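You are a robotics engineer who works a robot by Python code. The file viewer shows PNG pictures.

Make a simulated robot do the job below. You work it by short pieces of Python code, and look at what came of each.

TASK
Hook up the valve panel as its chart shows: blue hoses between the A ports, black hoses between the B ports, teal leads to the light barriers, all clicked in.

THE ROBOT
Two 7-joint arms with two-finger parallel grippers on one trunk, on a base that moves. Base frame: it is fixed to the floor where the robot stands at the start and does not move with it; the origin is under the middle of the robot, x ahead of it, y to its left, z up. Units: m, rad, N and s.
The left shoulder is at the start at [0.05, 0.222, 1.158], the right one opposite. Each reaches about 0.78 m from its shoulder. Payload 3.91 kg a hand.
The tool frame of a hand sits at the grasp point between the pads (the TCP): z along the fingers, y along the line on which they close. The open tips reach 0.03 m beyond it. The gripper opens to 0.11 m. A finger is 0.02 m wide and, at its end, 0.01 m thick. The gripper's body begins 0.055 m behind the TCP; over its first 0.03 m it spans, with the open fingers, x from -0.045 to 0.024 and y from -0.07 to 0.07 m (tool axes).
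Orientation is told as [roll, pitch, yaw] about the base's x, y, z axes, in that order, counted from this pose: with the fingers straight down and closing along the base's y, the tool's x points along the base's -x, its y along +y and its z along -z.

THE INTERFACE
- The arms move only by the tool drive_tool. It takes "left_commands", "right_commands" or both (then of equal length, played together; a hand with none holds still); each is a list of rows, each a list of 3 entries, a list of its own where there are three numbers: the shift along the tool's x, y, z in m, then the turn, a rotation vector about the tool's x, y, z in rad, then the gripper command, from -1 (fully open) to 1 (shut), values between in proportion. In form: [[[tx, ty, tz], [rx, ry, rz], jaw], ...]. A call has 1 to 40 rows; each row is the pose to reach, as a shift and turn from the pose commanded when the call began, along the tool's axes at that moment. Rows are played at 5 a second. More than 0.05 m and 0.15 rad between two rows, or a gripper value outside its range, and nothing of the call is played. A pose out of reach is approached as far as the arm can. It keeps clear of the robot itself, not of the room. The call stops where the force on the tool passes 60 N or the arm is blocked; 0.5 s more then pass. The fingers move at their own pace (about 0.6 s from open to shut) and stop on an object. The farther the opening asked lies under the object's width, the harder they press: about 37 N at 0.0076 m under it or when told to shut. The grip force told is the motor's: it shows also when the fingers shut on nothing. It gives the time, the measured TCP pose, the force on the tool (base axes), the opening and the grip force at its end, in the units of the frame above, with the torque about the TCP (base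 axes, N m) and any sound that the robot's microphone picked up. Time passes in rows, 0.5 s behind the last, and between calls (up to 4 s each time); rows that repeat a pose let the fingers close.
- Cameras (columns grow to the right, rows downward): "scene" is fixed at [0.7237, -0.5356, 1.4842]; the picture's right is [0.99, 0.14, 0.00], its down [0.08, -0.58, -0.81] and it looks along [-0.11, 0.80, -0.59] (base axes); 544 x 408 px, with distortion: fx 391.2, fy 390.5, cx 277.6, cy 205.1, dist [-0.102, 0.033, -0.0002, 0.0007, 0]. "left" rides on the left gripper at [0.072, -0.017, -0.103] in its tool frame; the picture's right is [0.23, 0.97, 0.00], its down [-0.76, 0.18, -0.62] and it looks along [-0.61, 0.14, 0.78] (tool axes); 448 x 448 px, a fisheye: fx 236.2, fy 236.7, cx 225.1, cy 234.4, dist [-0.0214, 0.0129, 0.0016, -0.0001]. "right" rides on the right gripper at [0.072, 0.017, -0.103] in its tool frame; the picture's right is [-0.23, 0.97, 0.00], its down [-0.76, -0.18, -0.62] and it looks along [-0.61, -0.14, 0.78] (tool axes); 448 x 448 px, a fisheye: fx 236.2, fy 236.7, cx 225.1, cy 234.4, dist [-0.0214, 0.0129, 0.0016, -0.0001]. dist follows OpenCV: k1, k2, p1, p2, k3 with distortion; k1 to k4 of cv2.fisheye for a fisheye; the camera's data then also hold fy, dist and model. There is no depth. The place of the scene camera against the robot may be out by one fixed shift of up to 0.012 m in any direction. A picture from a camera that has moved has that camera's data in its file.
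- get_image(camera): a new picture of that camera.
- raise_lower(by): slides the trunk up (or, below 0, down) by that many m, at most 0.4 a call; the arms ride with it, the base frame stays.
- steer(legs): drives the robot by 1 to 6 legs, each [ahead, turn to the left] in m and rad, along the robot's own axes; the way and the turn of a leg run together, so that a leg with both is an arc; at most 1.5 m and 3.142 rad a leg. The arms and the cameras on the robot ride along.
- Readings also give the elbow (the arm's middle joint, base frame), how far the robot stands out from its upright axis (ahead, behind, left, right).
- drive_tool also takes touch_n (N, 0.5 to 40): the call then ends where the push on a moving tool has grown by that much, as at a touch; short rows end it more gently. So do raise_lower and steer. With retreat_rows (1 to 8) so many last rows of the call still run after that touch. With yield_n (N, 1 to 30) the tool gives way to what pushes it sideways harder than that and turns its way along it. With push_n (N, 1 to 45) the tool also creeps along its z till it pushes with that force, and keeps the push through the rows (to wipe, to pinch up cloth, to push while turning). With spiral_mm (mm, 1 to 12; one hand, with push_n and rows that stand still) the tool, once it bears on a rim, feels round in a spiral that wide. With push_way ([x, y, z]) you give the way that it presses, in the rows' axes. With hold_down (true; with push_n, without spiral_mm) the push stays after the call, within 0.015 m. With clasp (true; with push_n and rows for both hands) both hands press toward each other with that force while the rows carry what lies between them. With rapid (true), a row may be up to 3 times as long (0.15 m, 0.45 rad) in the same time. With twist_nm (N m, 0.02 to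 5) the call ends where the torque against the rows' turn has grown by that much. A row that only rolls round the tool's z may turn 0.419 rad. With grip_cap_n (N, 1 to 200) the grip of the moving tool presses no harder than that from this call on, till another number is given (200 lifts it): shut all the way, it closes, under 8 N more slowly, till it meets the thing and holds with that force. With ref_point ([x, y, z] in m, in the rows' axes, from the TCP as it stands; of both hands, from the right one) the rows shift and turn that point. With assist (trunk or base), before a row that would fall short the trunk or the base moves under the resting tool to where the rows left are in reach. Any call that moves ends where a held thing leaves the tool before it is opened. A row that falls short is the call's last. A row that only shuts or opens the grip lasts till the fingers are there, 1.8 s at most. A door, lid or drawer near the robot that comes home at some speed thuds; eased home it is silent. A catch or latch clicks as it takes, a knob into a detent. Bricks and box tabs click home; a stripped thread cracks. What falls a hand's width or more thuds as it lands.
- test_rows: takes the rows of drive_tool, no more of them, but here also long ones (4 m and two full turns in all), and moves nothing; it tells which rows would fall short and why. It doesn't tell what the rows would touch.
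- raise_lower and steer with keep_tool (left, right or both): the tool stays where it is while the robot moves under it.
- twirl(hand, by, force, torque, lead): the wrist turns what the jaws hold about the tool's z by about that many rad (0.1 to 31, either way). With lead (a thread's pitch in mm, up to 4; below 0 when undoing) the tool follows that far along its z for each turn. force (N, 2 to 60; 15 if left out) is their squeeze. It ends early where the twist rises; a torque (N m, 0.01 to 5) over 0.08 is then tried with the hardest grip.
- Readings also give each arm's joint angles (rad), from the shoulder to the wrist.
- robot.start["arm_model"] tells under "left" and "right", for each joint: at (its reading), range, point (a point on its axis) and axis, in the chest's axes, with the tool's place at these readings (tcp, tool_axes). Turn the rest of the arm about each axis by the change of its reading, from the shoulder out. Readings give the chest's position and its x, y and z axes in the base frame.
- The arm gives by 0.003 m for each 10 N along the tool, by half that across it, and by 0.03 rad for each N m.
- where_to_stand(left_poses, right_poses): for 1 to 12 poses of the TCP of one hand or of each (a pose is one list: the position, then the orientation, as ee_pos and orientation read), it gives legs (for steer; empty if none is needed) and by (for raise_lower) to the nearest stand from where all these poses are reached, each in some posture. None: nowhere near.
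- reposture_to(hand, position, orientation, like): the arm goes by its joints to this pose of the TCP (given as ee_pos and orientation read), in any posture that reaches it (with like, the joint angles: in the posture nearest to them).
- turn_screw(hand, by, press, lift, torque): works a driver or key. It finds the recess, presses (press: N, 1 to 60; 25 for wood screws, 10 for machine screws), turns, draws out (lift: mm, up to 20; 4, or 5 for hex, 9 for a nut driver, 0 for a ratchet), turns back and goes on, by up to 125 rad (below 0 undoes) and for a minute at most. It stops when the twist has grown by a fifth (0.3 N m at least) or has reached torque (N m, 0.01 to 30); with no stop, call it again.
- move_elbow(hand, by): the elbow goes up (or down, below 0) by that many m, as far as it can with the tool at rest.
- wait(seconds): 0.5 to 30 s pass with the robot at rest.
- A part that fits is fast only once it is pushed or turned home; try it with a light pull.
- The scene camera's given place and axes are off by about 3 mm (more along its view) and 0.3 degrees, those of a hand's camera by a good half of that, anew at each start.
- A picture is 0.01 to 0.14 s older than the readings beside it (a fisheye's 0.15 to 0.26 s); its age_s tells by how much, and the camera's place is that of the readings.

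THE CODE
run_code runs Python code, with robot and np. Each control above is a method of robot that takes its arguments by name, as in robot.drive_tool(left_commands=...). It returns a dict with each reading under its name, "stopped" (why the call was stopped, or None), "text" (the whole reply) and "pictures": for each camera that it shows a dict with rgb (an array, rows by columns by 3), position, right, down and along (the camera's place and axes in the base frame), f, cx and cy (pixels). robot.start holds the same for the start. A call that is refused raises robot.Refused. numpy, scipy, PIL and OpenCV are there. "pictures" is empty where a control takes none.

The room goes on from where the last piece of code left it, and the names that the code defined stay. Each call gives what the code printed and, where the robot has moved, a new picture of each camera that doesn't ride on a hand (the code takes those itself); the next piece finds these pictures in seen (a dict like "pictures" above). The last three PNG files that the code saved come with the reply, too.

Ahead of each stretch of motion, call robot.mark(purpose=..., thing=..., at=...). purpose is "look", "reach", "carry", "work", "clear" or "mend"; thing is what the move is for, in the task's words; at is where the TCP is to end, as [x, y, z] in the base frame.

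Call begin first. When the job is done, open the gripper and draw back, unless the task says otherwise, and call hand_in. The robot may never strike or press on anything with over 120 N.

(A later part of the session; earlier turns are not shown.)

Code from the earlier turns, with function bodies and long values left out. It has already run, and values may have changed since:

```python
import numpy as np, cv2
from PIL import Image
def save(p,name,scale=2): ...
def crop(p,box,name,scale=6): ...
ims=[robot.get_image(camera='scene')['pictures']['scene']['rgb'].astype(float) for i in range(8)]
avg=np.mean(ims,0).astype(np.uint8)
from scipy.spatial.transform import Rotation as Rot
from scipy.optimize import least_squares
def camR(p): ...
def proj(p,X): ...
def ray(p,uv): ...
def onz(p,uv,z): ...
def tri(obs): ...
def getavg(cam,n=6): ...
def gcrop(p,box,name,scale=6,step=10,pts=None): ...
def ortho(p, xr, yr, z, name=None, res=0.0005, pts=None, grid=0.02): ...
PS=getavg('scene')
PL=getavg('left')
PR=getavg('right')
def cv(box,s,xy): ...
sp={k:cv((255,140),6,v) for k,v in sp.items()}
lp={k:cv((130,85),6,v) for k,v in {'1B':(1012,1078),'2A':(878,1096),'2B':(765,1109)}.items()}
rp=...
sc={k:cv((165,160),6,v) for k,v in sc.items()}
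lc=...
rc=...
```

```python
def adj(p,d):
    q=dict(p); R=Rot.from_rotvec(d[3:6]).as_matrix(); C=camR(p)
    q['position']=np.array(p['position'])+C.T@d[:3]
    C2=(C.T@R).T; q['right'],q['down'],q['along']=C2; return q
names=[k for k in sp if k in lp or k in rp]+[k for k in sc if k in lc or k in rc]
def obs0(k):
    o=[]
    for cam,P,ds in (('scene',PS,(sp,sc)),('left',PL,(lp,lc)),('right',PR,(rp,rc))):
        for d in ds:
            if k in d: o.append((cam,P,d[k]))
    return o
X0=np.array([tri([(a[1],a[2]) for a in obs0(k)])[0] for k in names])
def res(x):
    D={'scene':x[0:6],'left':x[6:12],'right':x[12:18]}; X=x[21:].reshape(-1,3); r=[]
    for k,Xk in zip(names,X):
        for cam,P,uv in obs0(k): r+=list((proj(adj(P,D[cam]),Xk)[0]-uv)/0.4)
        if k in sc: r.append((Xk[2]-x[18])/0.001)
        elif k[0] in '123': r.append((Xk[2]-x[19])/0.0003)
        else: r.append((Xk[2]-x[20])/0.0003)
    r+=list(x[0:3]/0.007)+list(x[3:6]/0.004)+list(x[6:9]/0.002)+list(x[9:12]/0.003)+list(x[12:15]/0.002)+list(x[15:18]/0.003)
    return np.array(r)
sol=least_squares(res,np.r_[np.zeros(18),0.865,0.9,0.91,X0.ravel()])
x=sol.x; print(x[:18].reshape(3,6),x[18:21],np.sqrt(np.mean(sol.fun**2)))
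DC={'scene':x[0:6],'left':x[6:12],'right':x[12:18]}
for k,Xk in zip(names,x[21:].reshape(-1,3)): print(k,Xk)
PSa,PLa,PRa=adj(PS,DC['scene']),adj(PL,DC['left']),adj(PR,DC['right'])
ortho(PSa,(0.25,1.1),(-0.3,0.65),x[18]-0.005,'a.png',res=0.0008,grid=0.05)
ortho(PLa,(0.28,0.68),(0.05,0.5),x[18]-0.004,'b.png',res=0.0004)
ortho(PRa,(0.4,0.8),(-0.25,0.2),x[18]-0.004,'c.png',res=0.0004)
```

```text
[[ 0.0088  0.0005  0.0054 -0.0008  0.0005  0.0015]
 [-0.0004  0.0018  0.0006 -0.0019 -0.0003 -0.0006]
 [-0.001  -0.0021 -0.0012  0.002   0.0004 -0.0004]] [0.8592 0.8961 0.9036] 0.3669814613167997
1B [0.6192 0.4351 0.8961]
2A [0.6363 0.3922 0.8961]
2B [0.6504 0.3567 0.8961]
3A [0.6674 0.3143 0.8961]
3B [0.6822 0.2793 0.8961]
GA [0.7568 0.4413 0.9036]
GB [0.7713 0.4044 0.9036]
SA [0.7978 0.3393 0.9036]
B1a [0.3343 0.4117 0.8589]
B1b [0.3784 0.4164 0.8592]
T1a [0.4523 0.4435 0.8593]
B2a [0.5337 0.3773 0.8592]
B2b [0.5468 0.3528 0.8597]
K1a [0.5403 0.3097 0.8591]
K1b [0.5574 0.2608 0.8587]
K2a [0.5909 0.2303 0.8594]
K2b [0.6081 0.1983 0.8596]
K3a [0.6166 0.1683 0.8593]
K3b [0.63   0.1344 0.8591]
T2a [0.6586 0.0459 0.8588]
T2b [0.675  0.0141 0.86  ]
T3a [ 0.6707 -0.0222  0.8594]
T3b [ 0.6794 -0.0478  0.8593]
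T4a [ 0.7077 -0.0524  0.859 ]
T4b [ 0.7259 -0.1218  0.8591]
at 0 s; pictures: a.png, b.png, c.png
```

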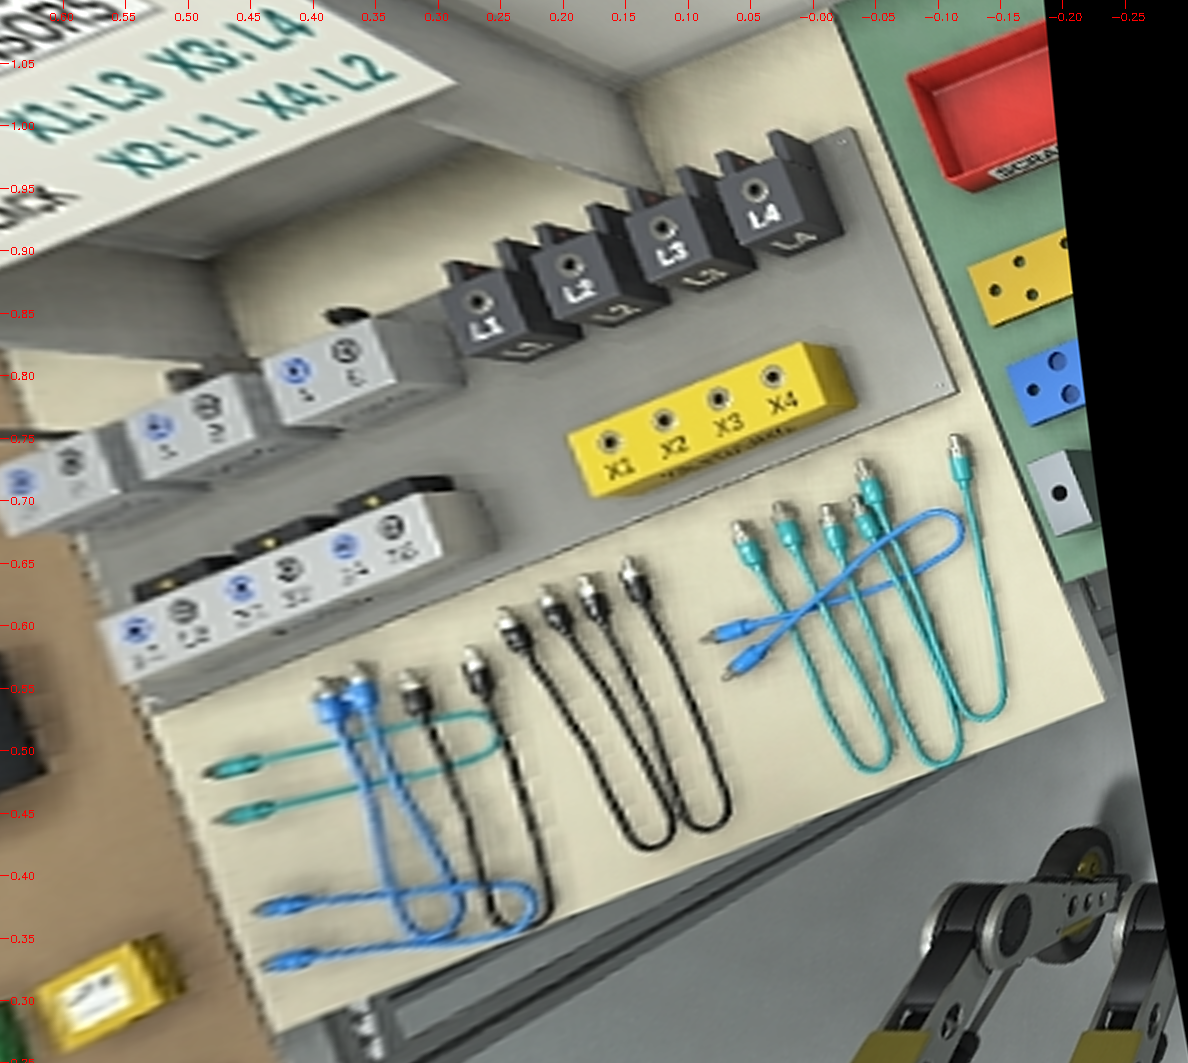

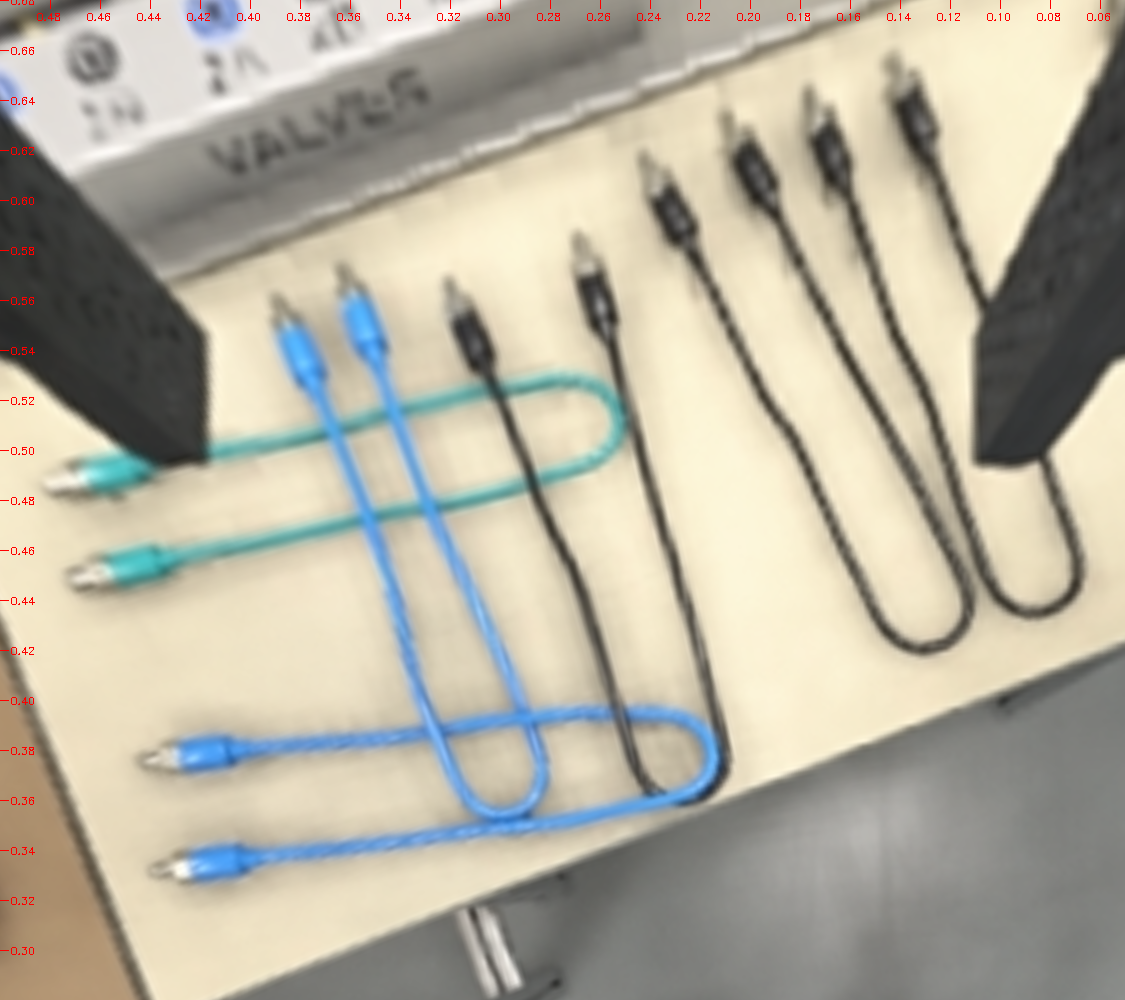

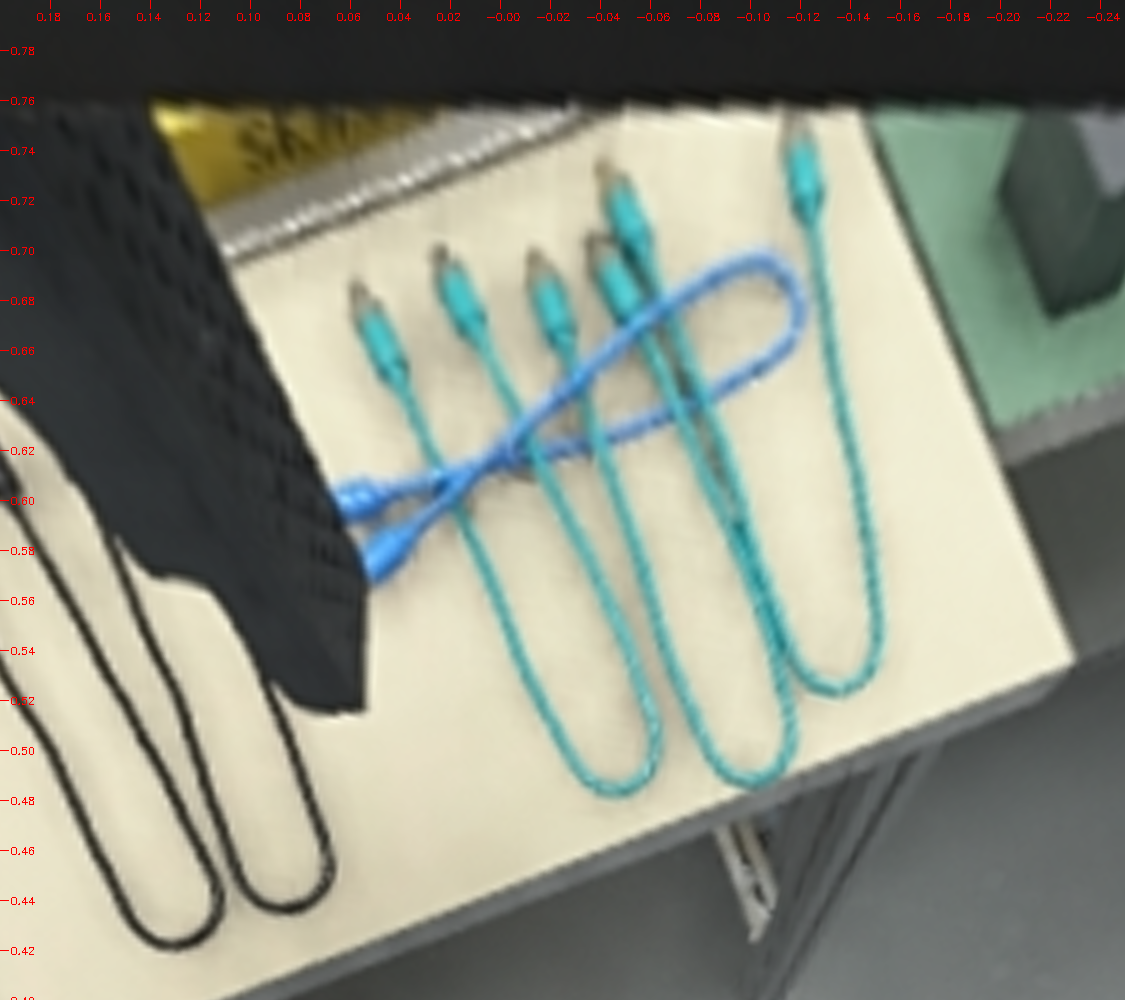

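```python
TH=np.radians(22.0); U=np.array([np.cos(TH),np.sin(TH),0]); V=np.array([-np.sin(TH),np.cos(TH),0]); Z=np.array([0,0,1.]); TF=np.array([U,V,Z])
def uvz(X): return np.array(X)@TF.T
def xyz(a): return np.array(a,float)@TF
ZT=0.852
for k in sp:
    z=0.8961 if k[0] in '123' else (0.9036 if k[0] in 'WGS' else (0.888 if k[0]=='X' else 0.90))
    print(k,uvz(onz(PSa,sp[k],z)))
# block heights from vertical edges in the scene picture
def vedge(top,bot,zb):
    B=onz(PSa,cv((255,140),6,bot),zb); t=cv((255,140),6,top)
    s=least_squares(lambda h:proj(PSa,B+Z*h[0])[0]-t,[0.03]); return uvz(B),B[2]+s.x[0],s.fun
print('valve',vedge((221,433),(222,494),0.856)); print('cyl',vedge((535,407),(531,481),0.856))
print('X',vedge((481,1005),(478,1066),0.856)); print('L4',vedge((907,990),(895,1080),0.856))
print('support',vedge((1013,458),(940,775),ZT)); print('support2',vedge((603,0),(568,268),ZT))
print('back wall',uvz(onz(PSa,cv((255,140),6,(1135,728)),ZT)))
# chart corners as a rectangle along V
cc=[cv((340,10),6,c) for c in [(36,700),(585,1298),(1143,395),(308,50)]]
def f(x):
    u0,z0,u1,z1,va,vb=x
    P=[xyz([u0,va,z0]),xyz([u0,vb,z0]),xyz([u1,vb,z1]),xyz([u1,va,z1])]
    return np.r_[(proj(PSa,P)-cc).ravel(),((va+vb)/2+0.06)*1000]
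s=least_squares(f,[0.9,1.0,1.0,1.3,0.2,-0.3]); print('chart',s.x,s.fun)
print('knees',[ (lambda X:(X[0],X[1]))(tri([(PLa,np.array(a)),(PRa,np.array(b))])) for a,b in [((208,12),(270,14)),((130,8),(192,28))]])
AM=robot.start['arm_model']
def fk(h,q,full=False):
    m=AM[h]; R=np.eye(3); t=np.zeros(3); pts=[];axs=[]
    for i in range(7):
        a=np.array(m['axis'][i]); a=a/np.linalg.norm(a); p=np.array(m['point'][i])
        pts.append(R@p+t); axs.append(R@a)
        Ri=Rot.from_rotvec(a*(q[i]-m['at'][i])).as_matrix()
        t=R@(p-Ri@p)+t; R=R@Ri
    P=R@np.array(m['tcp'])+t; Rt=R@np.array(m['tool_axes']).T
    return (P,Rt,np.array(pts),np.array(axs)) if full else (P,Rt)
for h in AM:
    P,R,pts,axs=fk(h,np.zeros(7),True); print(h,P,R,pts,axs,sep='\n')
```

```text
1A [0.7375 0.2084 0.8961]
1B [0.7371 0.1709 0.8961]
2A [0.7367 0.1244 0.8961]
2B [0.7368 0.0876 0.8961]
3A [0.7368 0.0414 0.8961]
3B [0.7372 0.0042 0.8961]
WA [0.8667 0.236  0.9036]
WB [0.8672 0.195  0.9036]
GA [0.8671 0.126  0.9036]
GB [0.8668 0.0863 0.9036]
SA [0.8672 0.0162 0.9036]
SB [ 0.8674 -0.0233  0.9036]
X1 [ 0.7383 -0.1636  0.888 ]
X2 [ 0.7381 -0.2079  0.888 ]
X3 [ 0.7379 -0.2519  0.888 ]
X4 [ 0.738  -0.2963  0.888 ]
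L1 [ 0.866  -0.1237  0.9   ]
L2 [ 0.8665 -0.1971  0.9   ]
L3 [ 0.8658 -0.2708  0.9   ]
L4 [ 0.8658 -0.3445  0.9   ]
valve (array([ 0.7073, -0.0153,  0.856 ]), np.float64(0.888620472901782), array([0.4333, 0.0112]))
cyl (array([ 0.8387, -0.0398,  0.856 ]), np.float64(0.895312101022083), array([0.8702, 0.1083]))
X (array([ 0.706 , -0.3249,  0.856 ]), np.float64(0.8865726000652636), array([0.9388, 0.134 ]))
L4 (array([ 0.8359, -0.3661,  0.856 ]), np.float64(0.8989308528554099), array([2.5397, 0.8066]))
support (array([ 0.9236, -0.2412,  0.852 ]), np.float64(1.0007106776402186), array([2.7466, 0.7715]))
support2 (array([0.9228, 0.1189, 0.852 ]), np.float64(0.998322519131017), array([-0.2967, -0.0361]))
back wall [ 1.0106 -0.2387  0.852 ]
chart [ 0.9142  1.0164  1.0086  1.3007  0.1697 -0.2897] [-0.1892 -0.063   0.1484  0.0806 -0.0937 -0.1215  0.1234  0.1494  0.    ]
knees [(array([0.1356, 0.1201, 0.4677]), [array([-0.2, -0.1]), array([ 0.3, -0. ])]), (array([ 0.1354, -0.1222,  0.4599]), [array([-0.2, -0.9]), array([0.5, 0.8])])]
left
[ 0.0501  0.222  -0.7756]
[[-1.     -0.0001  0.0002]
 [-0.0001  1.     -0.    ]
 [-0.0002 -0.     -1.    ]]
[[ 0.05    0.1578  0.    ]
 [ 0.05    0.2222  0.    ]
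 [ 0.05    0.2222 -0.0894]
 [ 0.07    0.2222 -0.2976]
 [ 0.05    0.2221 -0.3898]
 [ 0.05    0.2221 -0.5856]
 [ 0.0501  0.2221 -0.6406]]
[[ 0.     -1.      0.    ]
 [ 1.      0.      0.0001]
 [-0.0001 -0.      1.    ]
 [ 0.     -1.      0.0001]
 [-0.0001  0.      1.    ]
 [-0.     -1.      0.    ]
 [-0.0002  0.      1.    ]]
right
[ 0.0501 -0.2223 -0.7756]
[[-1.      0.0002  0.0001]
 [ 0.0002  1.     -0.0001]
 [-0.0001 -0.0001 -1.    ]]
[[ 0.05   -0.1578  0.    ]
 [ 0.05   -0.2222  0.    ]
 [ 0.05   -0.2223 -0.0893]
 [ 0.0701 -0.2223 -0.2976]
 [ 0.05   -0.2223 -0.3897]
 [ 0.0501 -0.2223 -0.5856]
 [ 0.0501 -0.2223 -0.6406]]
[[ 0.     -1.      0.    ]
 [-1.      0.     -0.0001]
 [ 0.      0.     -1.    ]
 [-0.0001 -1.      0.    ]
 [ 0.     -0.     -1.    ]
 [-0.0002 -1.      0.0001]
 [ 0.0001 -0.0001 -1.    ]]
at 0 s; pictures: none, as the robot has not moved
```

```python
R0=np.diag([-1.,1,-1])
def R_of(o): return Rot.from_euler('xyz',o).as_matrix()@R0
def o_of(R): return Rot.from_matrix(R@R0).as_euler('xyz')
def hdir(deg): return U*np.cos(np.radians(deg))+V*np.sin(np.radians(deg))
def Rpick(deg,a=50):
    t=hdir(deg); a=np.radians(a); z=np.sin(a)*t-np.cos(a)*Z; x=np.cos(a)*t+np.sin(a)*Z
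    return np.array([x,np.cross(z,x),z]).T
def Rins(deg,a=50):
    d=hdir(deg); a=np.radians(a); z=-np.sin(a)*Z+np.cos(a)*d; x=-np.cos(a)*Z-np.sin(a)*d
    return np.array([x,np.cross(z,x),z]).T
LIM={h:np.array(AM[h]['range']) for h in AM}
def ik(h,P,R,q0,chest,Rc,w=1e-3):
    Pc=Rc.T@(P-chest); Rr=Rc.T@R
    def f(q):
        p,r=fk(h,q); return np.r_[(p-Pc)*5,Rot.from_matrix(r@Rr.T).as_rotvec(),w*(q-q0)]
    s=least_squares(f,np.clip(q0,LIM[h][:,0]+1e-3,LIM[h][:,1]-1e-3),bounds=(LIM[h][:,0],LIM[h][:,1]),max_nfev=60)
    return s.x,np.linalg.norm(s.fun[:6])
def allik(h,P,R,chest,Rc,n=25):
    out=[]; rng=np.random.default_rng(0)
    for i in range(n):
        q,e=ik(h,P,R,rng.uniform(LIM[h][:,0],LIM[h][:,1]),chest,Rc)
        if e<2e-3: out.append(np.r_[q,uvz(chest+Rc@fk(h,q,True)[2][3])])
    return np.array(sorted(out,key=lambda r:(r[5]>0,r[9])))
Rc=TF.T; chest=xyz([0.19,-0.04,1.22])
np.set_printoptions(precision=2)
print('pick'); print(allik('left',xyz([0.615,0.15,0.88]),Rpick(0),chest,Rc))
print('front'); print(allik('left',xyz([0.716,0.208,0.94]),Rins(0),chest,Rc))
print('rear'); print(allik('left',xyz([0.846,0.126,0.95]),Rins(0),chest,Rc))
np.set_printoptions(precision=4)
d=ray(PSa,(36,236)); o=PSa['position']; print('pelvis',o+d*(0-o[1])/d[1],o+d*(-0.08-o[1])/d[1])
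gcrop(PS,(20,90,150,240),'a.png',7); gcrop(PS,(110,0,210,160),'b.png',7)
```

```text
pick
[[-0.24 -0.21  0.01  2.13 -0.1  -1.02  3.    0.19  0.12  0.93]
 [-0.01  0.6  -0.57  2.13 -0.13 -1.13 -2.29  0.26  0.34  0.97]
 [ 0.07  0.68 -0.67  2.13 -0.12 -1.14 -2.18  0.27  0.36  0.98]
 [ 1.6   0.63 -2.53  2.13  0.02 -1.21 -0.85  0.49  0.35  1.21]]
front
[[ 0.31  0.33 -0.18  1.87  0.24 -1.42  0.26  0.34  0.28  0.96]
 [ 0.31  0.36 -0.2   1.87  0.25 -1.42  0.29  0.35  0.28  0.96]
 [ 0.32  0.38 -0.22  1.87  0.27 -1.41  0.31  0.35  0.29  0.96]
 [ 0.57  0.8  -0.73  1.87  0.49 -1.23  0.77  0.37  0.39  1.05]
 [ 0.78  0.91 -1.03  1.87  0.56 -1.14  0.94  0.39  0.41  1.09]
 [ 1.7   0.89 -2.21  1.87  0.64 -0.8   1.52  0.44  0.4   1.23]
 [ 1.8   0.83 -2.35  1.87  0.63 -0.74  1.63  0.45  0.39  1.26]
 [ 1.94  0.71 -2.57  1.87  0.59 -0.65  1.83  0.46  0.37  1.29]
 [-1.12  2.57  0.41  1.87  0.51 -0.57  2.06  0.48  0.34  1.32]
 [ 0.37  0.53 -0.36  1.87 -2.79  1.36 -2.68  0.35  0.33  0.98]
 [ 0.47  0.7  -0.57  1.87 -2.7   1.29 -2.49  0.36  0.37  1.02]
 [ 0.8   0.92 -1.04  1.87 -2.58  1.13 -2.19  0.39  0.41  1.09]
 [ 1.33  0.98 -1.72  1.87 -2.51  0.95 -1.88  0.42  0.42  1.17]
 [ 1.47  0.96 -1.9   1.87 -2.5   0.9  -1.79  0.42  0.42  1.19]]
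rear
[[ 0.74  0.06 -0.29  1.22  0.07 -1.25  0.26  0.46  0.19  1.01]
 [ 0.75  0.07 -0.31  1.22  0.09 -1.25  0.28  0.46  0.2   1.01]
 [ 0.93  0.35 -0.84  1.22  0.45 -1.16  0.63  0.48  0.27  1.06]
 [ 0.98  0.39 -0.95  1.22  0.51 -1.13  0.69  0.48  0.28  1.07]
 [ 0.99  0.39 -0.96  1.22  0.51 -1.12  0.7   0.48  0.28  1.07]
 [ 1.71  0.35 -2.31  1.22  1.15 -0.59  1.32  0.52  0.27  1.25]
 [ 1.78  0.27 -2.48  1.22  1.23 -0.49  1.39  0.53  0.25  1.27]
 [ 1.82  0.23 -2.57  1.22  1.27 -0.44  1.43  0.53  0.24  1.27]
 [ 0.82  0.23 -0.58  1.22 -2.86  1.21 -2.67  0.47  0.24  1.03]
 [ 1.    0.4  -0.99  1.22 -2.61  1.12 -2.43  0.48  0.28  1.08]
 [ 1.19  0.47 -1.35  1.22 -2.43  1.   -2.25  0.5   0.3   1.12]
 [ 1.3   0.49 -1.54  1.22 -2.34  0.94 -2.16  0.5   0.3   1.15]
 [ 1.54  0.45 -1.96  1.22 -2.15  0.76 -1.97  0.52  0.29  1.2 ]]
pelvis [0.1436 0.     0.9592] [ 0.2323 -0.08    1.0379]
at 0 s; pictures: a.png, b.png
```

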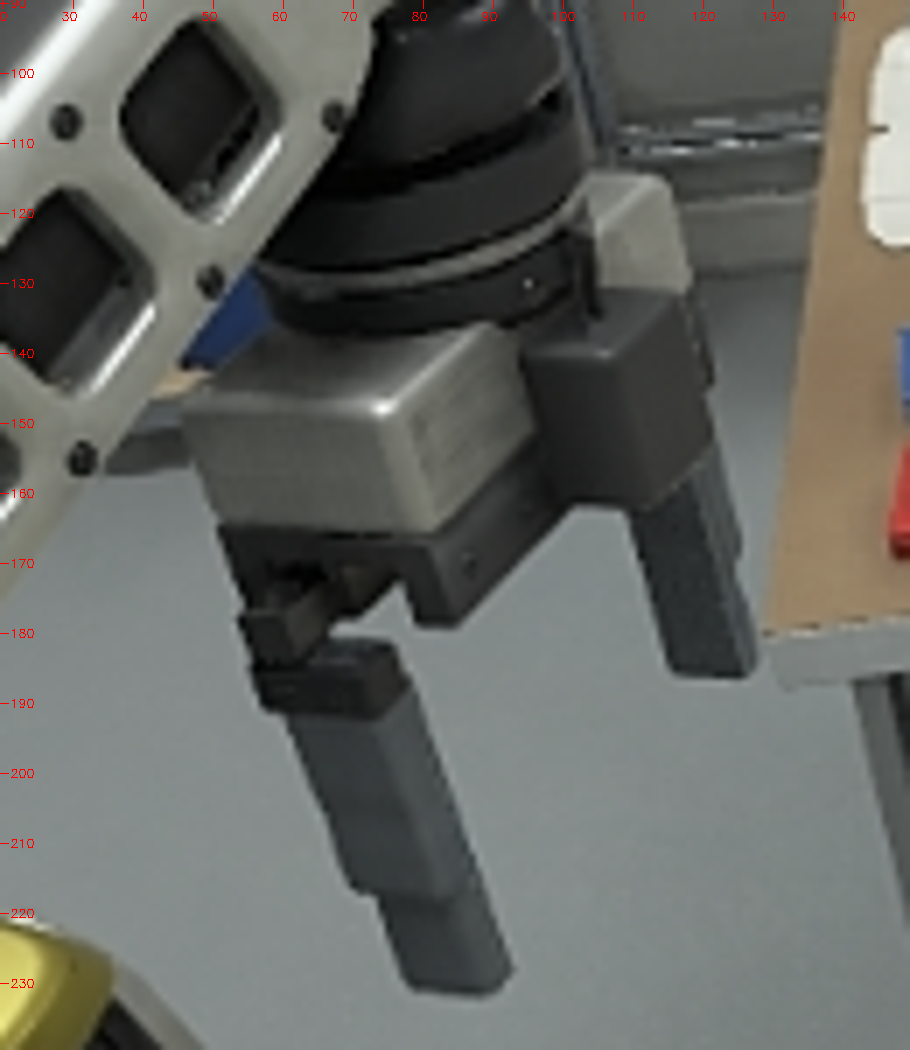

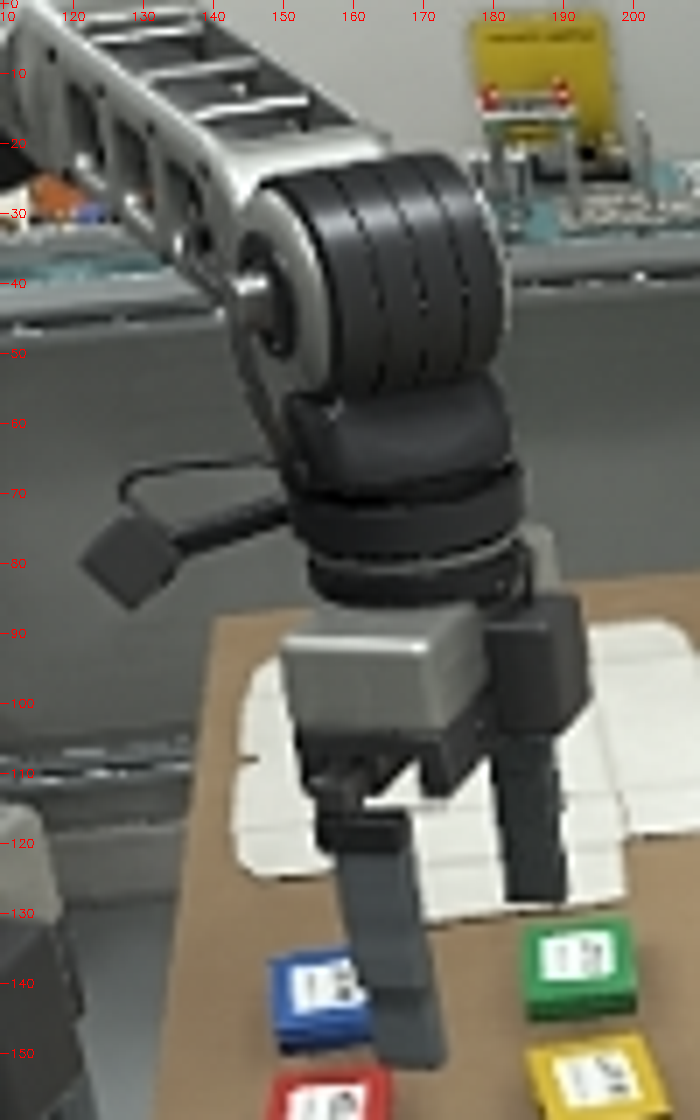

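```python
ST={}
def upd(r):
    ST.update({k:v for k,v in r.items() if k not in('pictures',)}); return r
def show(r,h=None):
    hs=[h] if h else ['left','right']
    print('t',r['clock'],'stopped',r['stopped'])
    for h in hs:
        print(h,'uvz',uvz(r[h+'_ee_pos']),'F',uvz(r[h+'_contact_force']).round(1),'T',uvz(r[h+'_wrist_torque']).round(2),'w',r[h+'_width'],'gf',r[h+'_finger_force'],'q',np.round(r[h+'_joint angles'],2),'elb',uvz(r[h+'_elbow']).round(2))
robot.mark(purpose='reach',thing='blue hose',at=list(xyz([0.598,0.197,1.17])))
r=upd(robot.raise_lower(by=0.06)); 
r=upd(robot.steer(legs=[[0.20,0.383]])); print(r['text']); show(r)
PS1=getavg('scene'); PL1=getavg('left'); PR1=getavg('right')
save(PL1,'l.png',2.5); save(PR1,'r.png',2.5)
```

```text
clock: 3.2
left_ee_pos: [0.4772, 0.4074, 1.1704]
left_orientation: [0.0, 0.0, 0.39]
left_contact_force: [-0.2, 0.1, 0.4]
left_wrist_torque: [-0.01, -0.02, 0.01]
left_width: 0.1101
left_finger_force: 0.0
left_joint angles: [-0.571, 2.37, 0.757, 1.878, -0.942, 1.398, -2.379]
left_elbow: [0.2037, 0.4961, 1.4004]
right_ee_pos: [0.5917, 0.1139, 1.2097]
right_orientation: [-0.001, -0.001, 0.389]
right_contact_force: [0.4, -0.1, 0.4]
right_wrist_torque: [0.0, 0.04, -0.02]
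right_width: 0.11
right_finger_force: 0.1
right_joint angles: [1.751, 0.436, -1.182, 1.71, -1.323, 2.0, -1.782]
right_elbow: [0.6192, -0.1484, 1.2773]
trunk travel left (down, up): [-0.46, 0.022]
robot x, y, heading: [0.1948, 0.0389, 0.39]
stands out: [0.449, 0.293, 0.494, 0.398]
chest position: [0.1957, 0.0401, 1.2179]
chest axes: [[0.9254, 0.379, -0.0004], [-0.379, 0.9254, -0.0001], [0.0003, 0.0003, 1.0]]
t 3.2 stopped None
left uvz [0.5951 0.199  1.1704] F [-0.1  0.2  0.4] T [-0.02 -0.01  0.01] w 0.1101 gf 0.0 q [-0.57  2.37  0.76  1.88 -0.94  1.4  -2.38] elb [0.37 0.38 1.4 ]
right uvz [ 0.5913 -0.116   1.2097] F [ 0.3 -0.2  0.4] T [ 0.01  0.04 -0.02] w 0.11 gf 0.1 q [ 1.75  0.44 -1.18  1.71 -1.32  2.   -1.78] elb [ 0.52 -0.37  1.28]
at 3 s; pictures: scene, l.png, r.png
```

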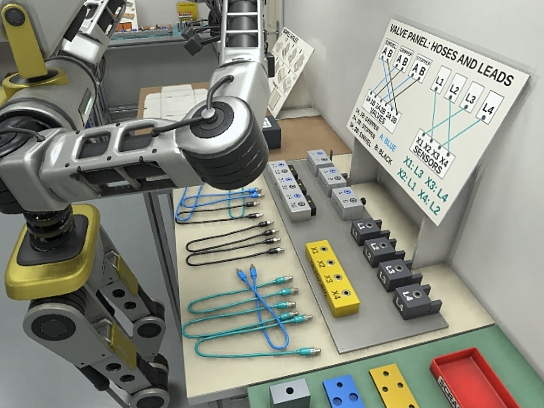

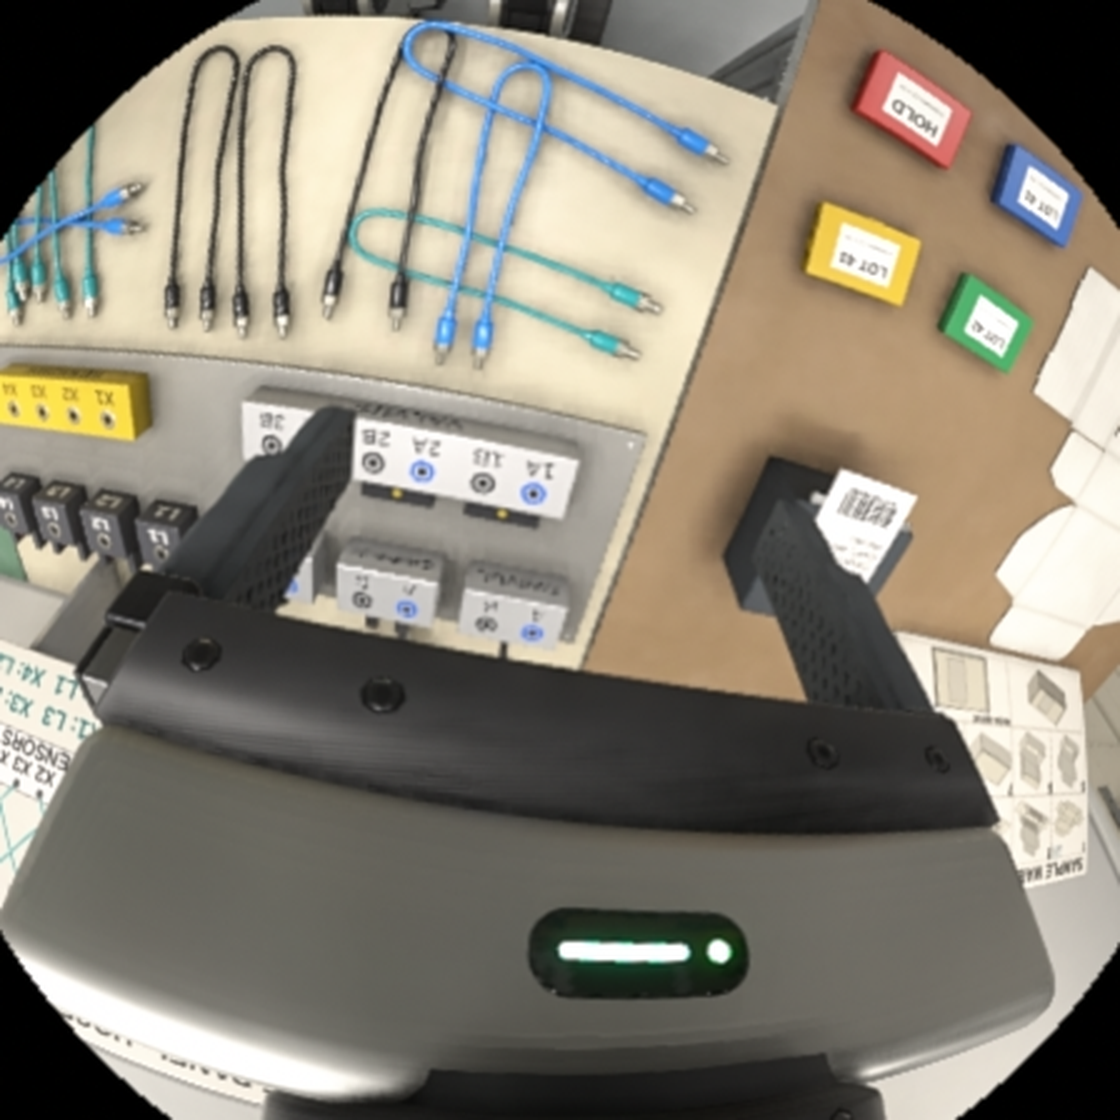

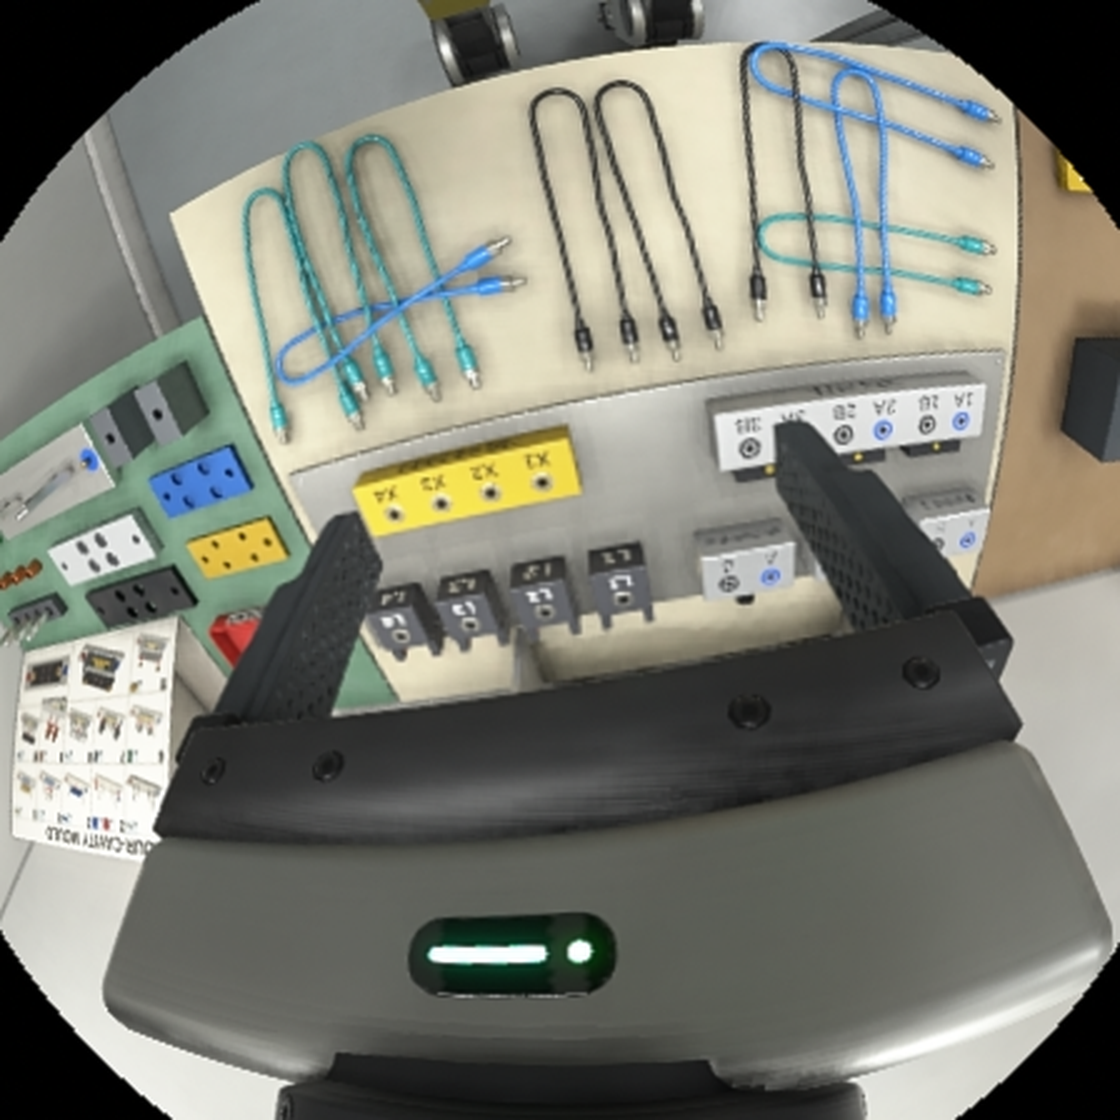

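```python
def patch(p,C,half,res,ax1=U,ax2=V,interp=cv2.INTER_CUBIC):
    n=int(round(half/res)); s=np.arange(n,-n-1,-1)*res
    A,B=np.meshgrid(s,s,indexing='ij'); P=np.array(C)+A.reshape(-1,1)*ax1+B.reshape(-1,1)*ax2
    uv=proj(p,P).astype(np.float32)
    return cv2.remap(p['rgb'],uv[:,0].reshape(A.shape),uv[:,1].reshape(A.shape),interp)
def findport(p,C,rad=0.0095,srch=0.005,res=0.00025):
    im=patch(p,C,rad+srch,res); g=im[...,:2].astype(np.float32).mean(2); n=g.shape[0]//2; k=int(rad/res); m=n-k
    yy,xx=np.mgrid[-k:k+1,-k:k+1]; rr=np.hypot(xx,yy); M=rr<=k; bins=(rr[M]/2).astype(int); cnt=np.bincount(bins)
    S=np.zeros((2*m+1,2*m+1))
    for i in range(2*m+1):
        for j in range(2*m+1):
            a=g[i:i+2*k+1,j:j+2*k+1][M]; mu=np.bincount(bins,a)/cnt
            S[i,j]=np.var(mu[bins])/(np.var(a)+1e-6)
    i,j=np.unravel_index(S.argmax(),S.shape); di=dj=0
    if 0<i<2*m and 0<j<2*m:
        di=.5*(S[i-1,j]-S[i+1,j])/(S[i-1,j]-2*S[i,j]+S[i+1,j]); dj=.5*(S[i,j-1]-S[i,j+1])/(S[i,j-1]-2*S[i,j]+S[i,j+1])
    X=np.array(C)-(i+di-m)*res*U-(j+dj-m)*res*V
    vis=im.copy(); cv2.drawMarker(vis,(int(j+k),int(i+k)),(255,0,0),cv2.MARKER_CROSS,9,1)
    return X,S.max(),vis
PORT={k:onz(PSa,sp[k],0.8961 if k[0] in '123' else (0.9036 if k[0] in 'WGS' else (0.888 if k[0]=='X' else 0.90))) for k in sp}
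VIEWS={'S':('scene',PS),'L0':('left',PL),'R0':('right',PR),'L1':('left',PL1),'R1':('right',PR1)}
vis_ok={'S':list(sp),'L0':['1B','2A'],'R0':['3B','3A','2B','2A','GA','GB','SA'],'L1':['1A','1B','2A','2B','3B','WA','WB','GA','GB','X1','X2','X3','X4','L1','L2'],
'R1':['1A','1B','2A','2B','3B','WA','SA','SB','X1','X2','X3','X4','L1','L2','L3','L4']}
OBS=[]; rows=[]
for vn,(cam,P) in VIEWS.items():
    pa=adj(P,DC[cam]); row=[]
    for k in sp:
        if k in vis_ok[vn]:
            X,s,vis=findport(pa,PORT[k]); OBS.append((vn,k,proj(pa,X)[0],s)); cv2.putText(vis,'%s %.2f'%(k,s),(2,12),0,.4,(255,0,0),1); row.append(vis)
        else: row.append(np.zeros((117,117,3),np.uint8))
    rows+= [np.hstack(row[:10]),np.hstack(row[10:])]
Image.fromarray(np.vstack(rows)).save('a.png')
```

```text
at 3 s; pictures: a.png
```

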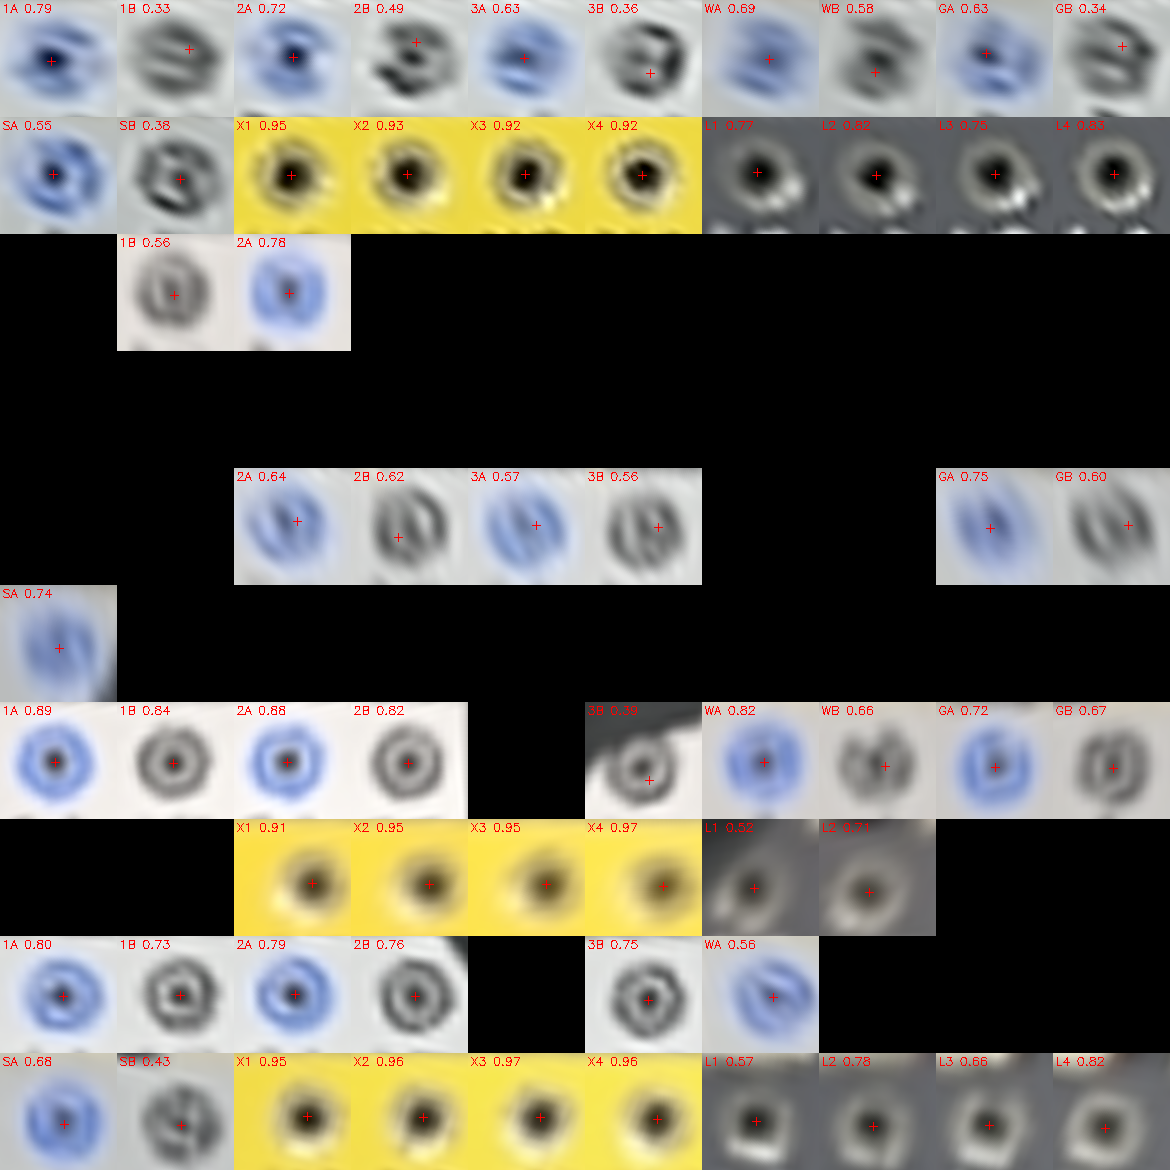

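```python
def ringport(p,C,res=0.00025):
    C=np.array(C,float)
    for it in range(4):
        im=patch(p,C,0.014,res); g=im[...,0].astype(np.float32); n=g.shape[0]//2
        yy,xx=np.mgrid[-n:n+1,-n:n+1]; rr=np.hypot(xx,yy)*res
        bg=np.median(g[(rr>0.0115)&(rr<0.0135)]); lo=np.median(g[(rr>0.007)&(rr<0.009)])
        w=np.clip((bg-g)/(0.7*(bg-lo)),0,1); w[rr<0.007]=1; w[rr>0.012]=0
        C=C-U*res*(w*yy).sum()/w.sum()-V*res*(w*xx).sum()/w.sum()
    return C
OBS2=[]
for vn,k,uv,s in OBS:
    cam,P=VIEWS[vn]; pa=adj(P,DC[cam])
    if k[0] in '123WGS':
        if (vn,k) in [('L1','3B'),('R0','SA')]: continue
        uv=proj(pa,ringport(pa,PORT[k]))[0]
    OBS2.append((vn,k,uv,0.25))
# plug bodies by colour / darkness centroid
def bodyfit(p,C,deg,col,res=0.00025):
    C=np.array(C,float); t=hdir(deg); s=np.cross(Z,t)
    for it in range(4):
        im=patch(p,C,0.016,res,t,s).astype(np.float32); n=im.shape[0]//2; yy,xx=np.mgrid[-n:n+1,-n:n+1]*res
        w={'B':(im[...,2]-im[...,0]-20)/80,'T':(im[...,1]-im[...,0]-15)/60,'K':(170-im.mean(2))/70}[col]; w=np.clip(w,0,1)
        w[(abs(xx)>0.011)|(abs(yy)>0.015)]=0
        C=C-t*(w*yy).sum()/w.sum()-s*(w*xx).sum()/w.sum()
    return C
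PLUG={k:onz(PSa,sc[k],0.859) for k in sc}
pdeg={k:0 for k in sc}; pdeg.update({'B1a':72,'B1b':70,'T1a':80,'T1b':80,'B3a':110,'B3b':82,'T4b':-15,'K1b':-8})
pv={'L0':['B1a','B1b','T1a','K1a','K1b','K2a','K2b','K3a','K3b'],'R0':['K1a','K1b','K2a','K2b','T2a','T2b'],'L1':['B1a','B1b','T1a','T1b','B2a','B2b','K1a','K1b','K2a','K2b','K3a','K3b','T2a','T2b'],'R1':['B1a','B1b','T1a','T1b','B2a','B2b','K1a','K1b','K2a','K2b','K3a','K3b','T2a','T2b','T4b'],'S':['B1a','B1b','T1a','T1b','K1a','K1b','K2a','K3b','T2a','T2b','T4b']}
for vn,ks in pv.items():
    cam,P=VIEWS[vn]; pa=adj(P,DC[cam])
    for k in ks: OBS2.append((vn,k,proj(pa,bodyfit(pa,PLUG[k],pdeg[k],k[0]))[0],0.5))
grp={k:(0 if k[0] in '123' else 1 if k[0] in 'WGS' else 2 if k[0]=='X' else 3) for k in sp}
def BA(OBS,extra=None):
    pk=list(sp); gk=sorted({o[1] for o in OBS if o[1] not in sp}); vns=list(VIEWS)
    def unpack(x):
        D={'scene':x[0:6],'left':x[6:12],'right':x[12:18]}; th=x[18]; zs=x[19:24]; us=x[24:28]; vs=x[28:48]
        u=np.array([np.cos(th),np.sin(th),0]); v=np.cross(Z,u)
        X={k:u*us[grp[k]]+v*vs[i]+Z*zs[grp[k]] for i,k in enumerate(pk)}
        g=x[48:48+2*len(gk)].reshape(-1,2); X.update({k:np.r_[g[i],zs[4]] for i,k in enumerate(gk)})
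        E=x[48+2*len(gk):].reshape(-1,6); return D,X,E
    def f(x):
        D,X,E=unpack(x); r=[]
        for i,vn in enumerate(vns):
            cam,P=VIEWS[vn]; pa=adj(P,D[cam]+E[i]); o=[a for a in OBS if a[0]==vn]
            if o: r.append(((proj(pa,[X[a[1]] for a in o])-np.array([a[2] for a in o]))/np.array([[a[3]] for a in o])).ravel())
        vs=x[28:48]
        r.append(np.array([vs[0]-vs[1]-vs[2]+vs[3],vs[2]-vs[3]-vs[4]+vs[5],vs[0]-2*vs[2]+vs[4],vs[6]-vs[7]-vs[8]+vs[9],vs[8]-vs[9]-vs[10]+vs[11],vs[6]-2*vs[8]+vs[10],vs[12]-2*vs[13]+vs[14],vs[13]-2*vs[14]+vs[15],vs[16]-2*vs[17]+vs[18],vs[17]-2*vs[18]+vs[19]])/0.0002)
        r+=[x[0:3]/0.007,x[3:6]/0.004,x[6:9]/0.0015,x[9:12]/0.003,x[12:15]/0.0015,x[15:18]/0.003,(E[:,:3]/0.0005).ravel(),(E[:,3:]/0.001).ravel()]
        if extra: r.append(extra(X))
        return np.concatenate(r)
    x0=np.r_[DC['scene'],DC['left'],DC['right'],TH,0.896,0.9036,0.888,0.9,0.859,0.737,0.867,0.738,0.866,[uvz(PORT[k])[1] for k in pk],np.array([PLUG[k][:2] for k in gk]).ravel(),np.zeros(6*len(vns))]
    s=least_squares(f,x0,loss='soft_l1',x_scale=0.001); D,X,E=unpack(s.x)
    cov=np.linalg.inv(s.jac.T@s.jac); sd=np.sqrt(np.diag(cov))
    print('rms',np.sqrt(np.mean(s.fun**2)),'th',np.degrees(s.x[18]),'z',s.x[19:24],'sd z',sd[19:24],'sd u',sd[24],'sd v',sd[28]); print(np.array(list(D.values()))); print(E)
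    return D,X,E
D,X,E=BA(OBS2)
for k in X: print(k,uvz(X[k]))
```

```text
rms 0.5298170205835694 th 21.704344298516048 z [0.8955 0.9032 0.892  0.8998 0.8597] sd z [0.0026 0.0027 0.0026 0.0027 0.0026] sd u 0.002570113430205689 sd v 0.002089324919340236
[[ 0.0068  0.0026  0.0121  0.0014  0.0023  0.002 ]
 [-0.0004  0.0027  0.0014 -0.0002 -0.0012 -0.0025]
 [-0.0001 -0.0017 -0.0021  0.0016 -0.0007 -0.0016]]
[[ 0.      0.      0.      0.0001  0.0001  0.0001]
 [-0.      0.0001  0.0003 -0.0002 -0.0001 -0.0001]
 [-0.0002 -0.0002  0.0001  0.0005 -0.0008  0.0003]
 [-0.      0.0001 -0.0002  0.0002 -0.0001 -0.0001]
 [ 0.0001  0.0001 -0.0003 -0.0003  0.0007 -0.0005]]
1A [0.7375 0.2087 0.8955]
1B [0.7373 0.1709 0.8955]
2A [0.7371 0.1252 0.8955]
2B [0.7369 0.0874 0.8955]
3A [0.7367 0.0417 0.8955]
3B [0.7365 0.0039 0.8955]
WA [0.8667 0.2346 0.9032]
WB [0.8665 0.1947 0.9032]
GA [0.8661 0.1253 0.9032]
GB [0.8659 0.0854 0.9032]
SA [0.8656 0.0159 0.9032]
SB [ 0.8654 -0.0239  0.9032]
X1 [ 0.7357 -0.1663  0.892 ]
X2 [ 0.7355 -0.2101  0.892 ]
X3 [ 0.7353 -0.2539  0.892 ]
X4 [ 0.735  -0.2978  0.892 ]
L1 [ 0.8648 -0.1223  0.8998]
L2 [ 0.8645 -0.196   0.8998]
L3 [ 0.8641 -0.2697  0.8998]
L4 [ 0.8637 -0.3434  0.8998]
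B1a [0.465  0.2511 0.8597]
B1b [0.5064 0.2392 0.8597]
B2a [0.635  0.1486 0.8597]
B2b [0.6369 0.1219 0.8597]
K1a [0.6152 0.0838 0.8597]
K1b [0.613  0.0326 0.8597]
K2a [ 0.6332 -0.008   0.8597]
K2b [ 0.637  -0.0432  0.8597]
K3a [ 0.6329 -0.0737  0.8597]
K3b [ 0.6327 -0.1096  0.8597]
T1a [0.5855 0.2371 0.8597]
T1b [0.6231 0.2318 0.8597]
T2a [ 0.6246 -0.2037  0.8597]
T2b [ 0.6273 -0.2395  0.8597]
T4b [ 0.6241 -0.3817  0.8597]
at 3 s; pictures: none, as the robot has not moved
```

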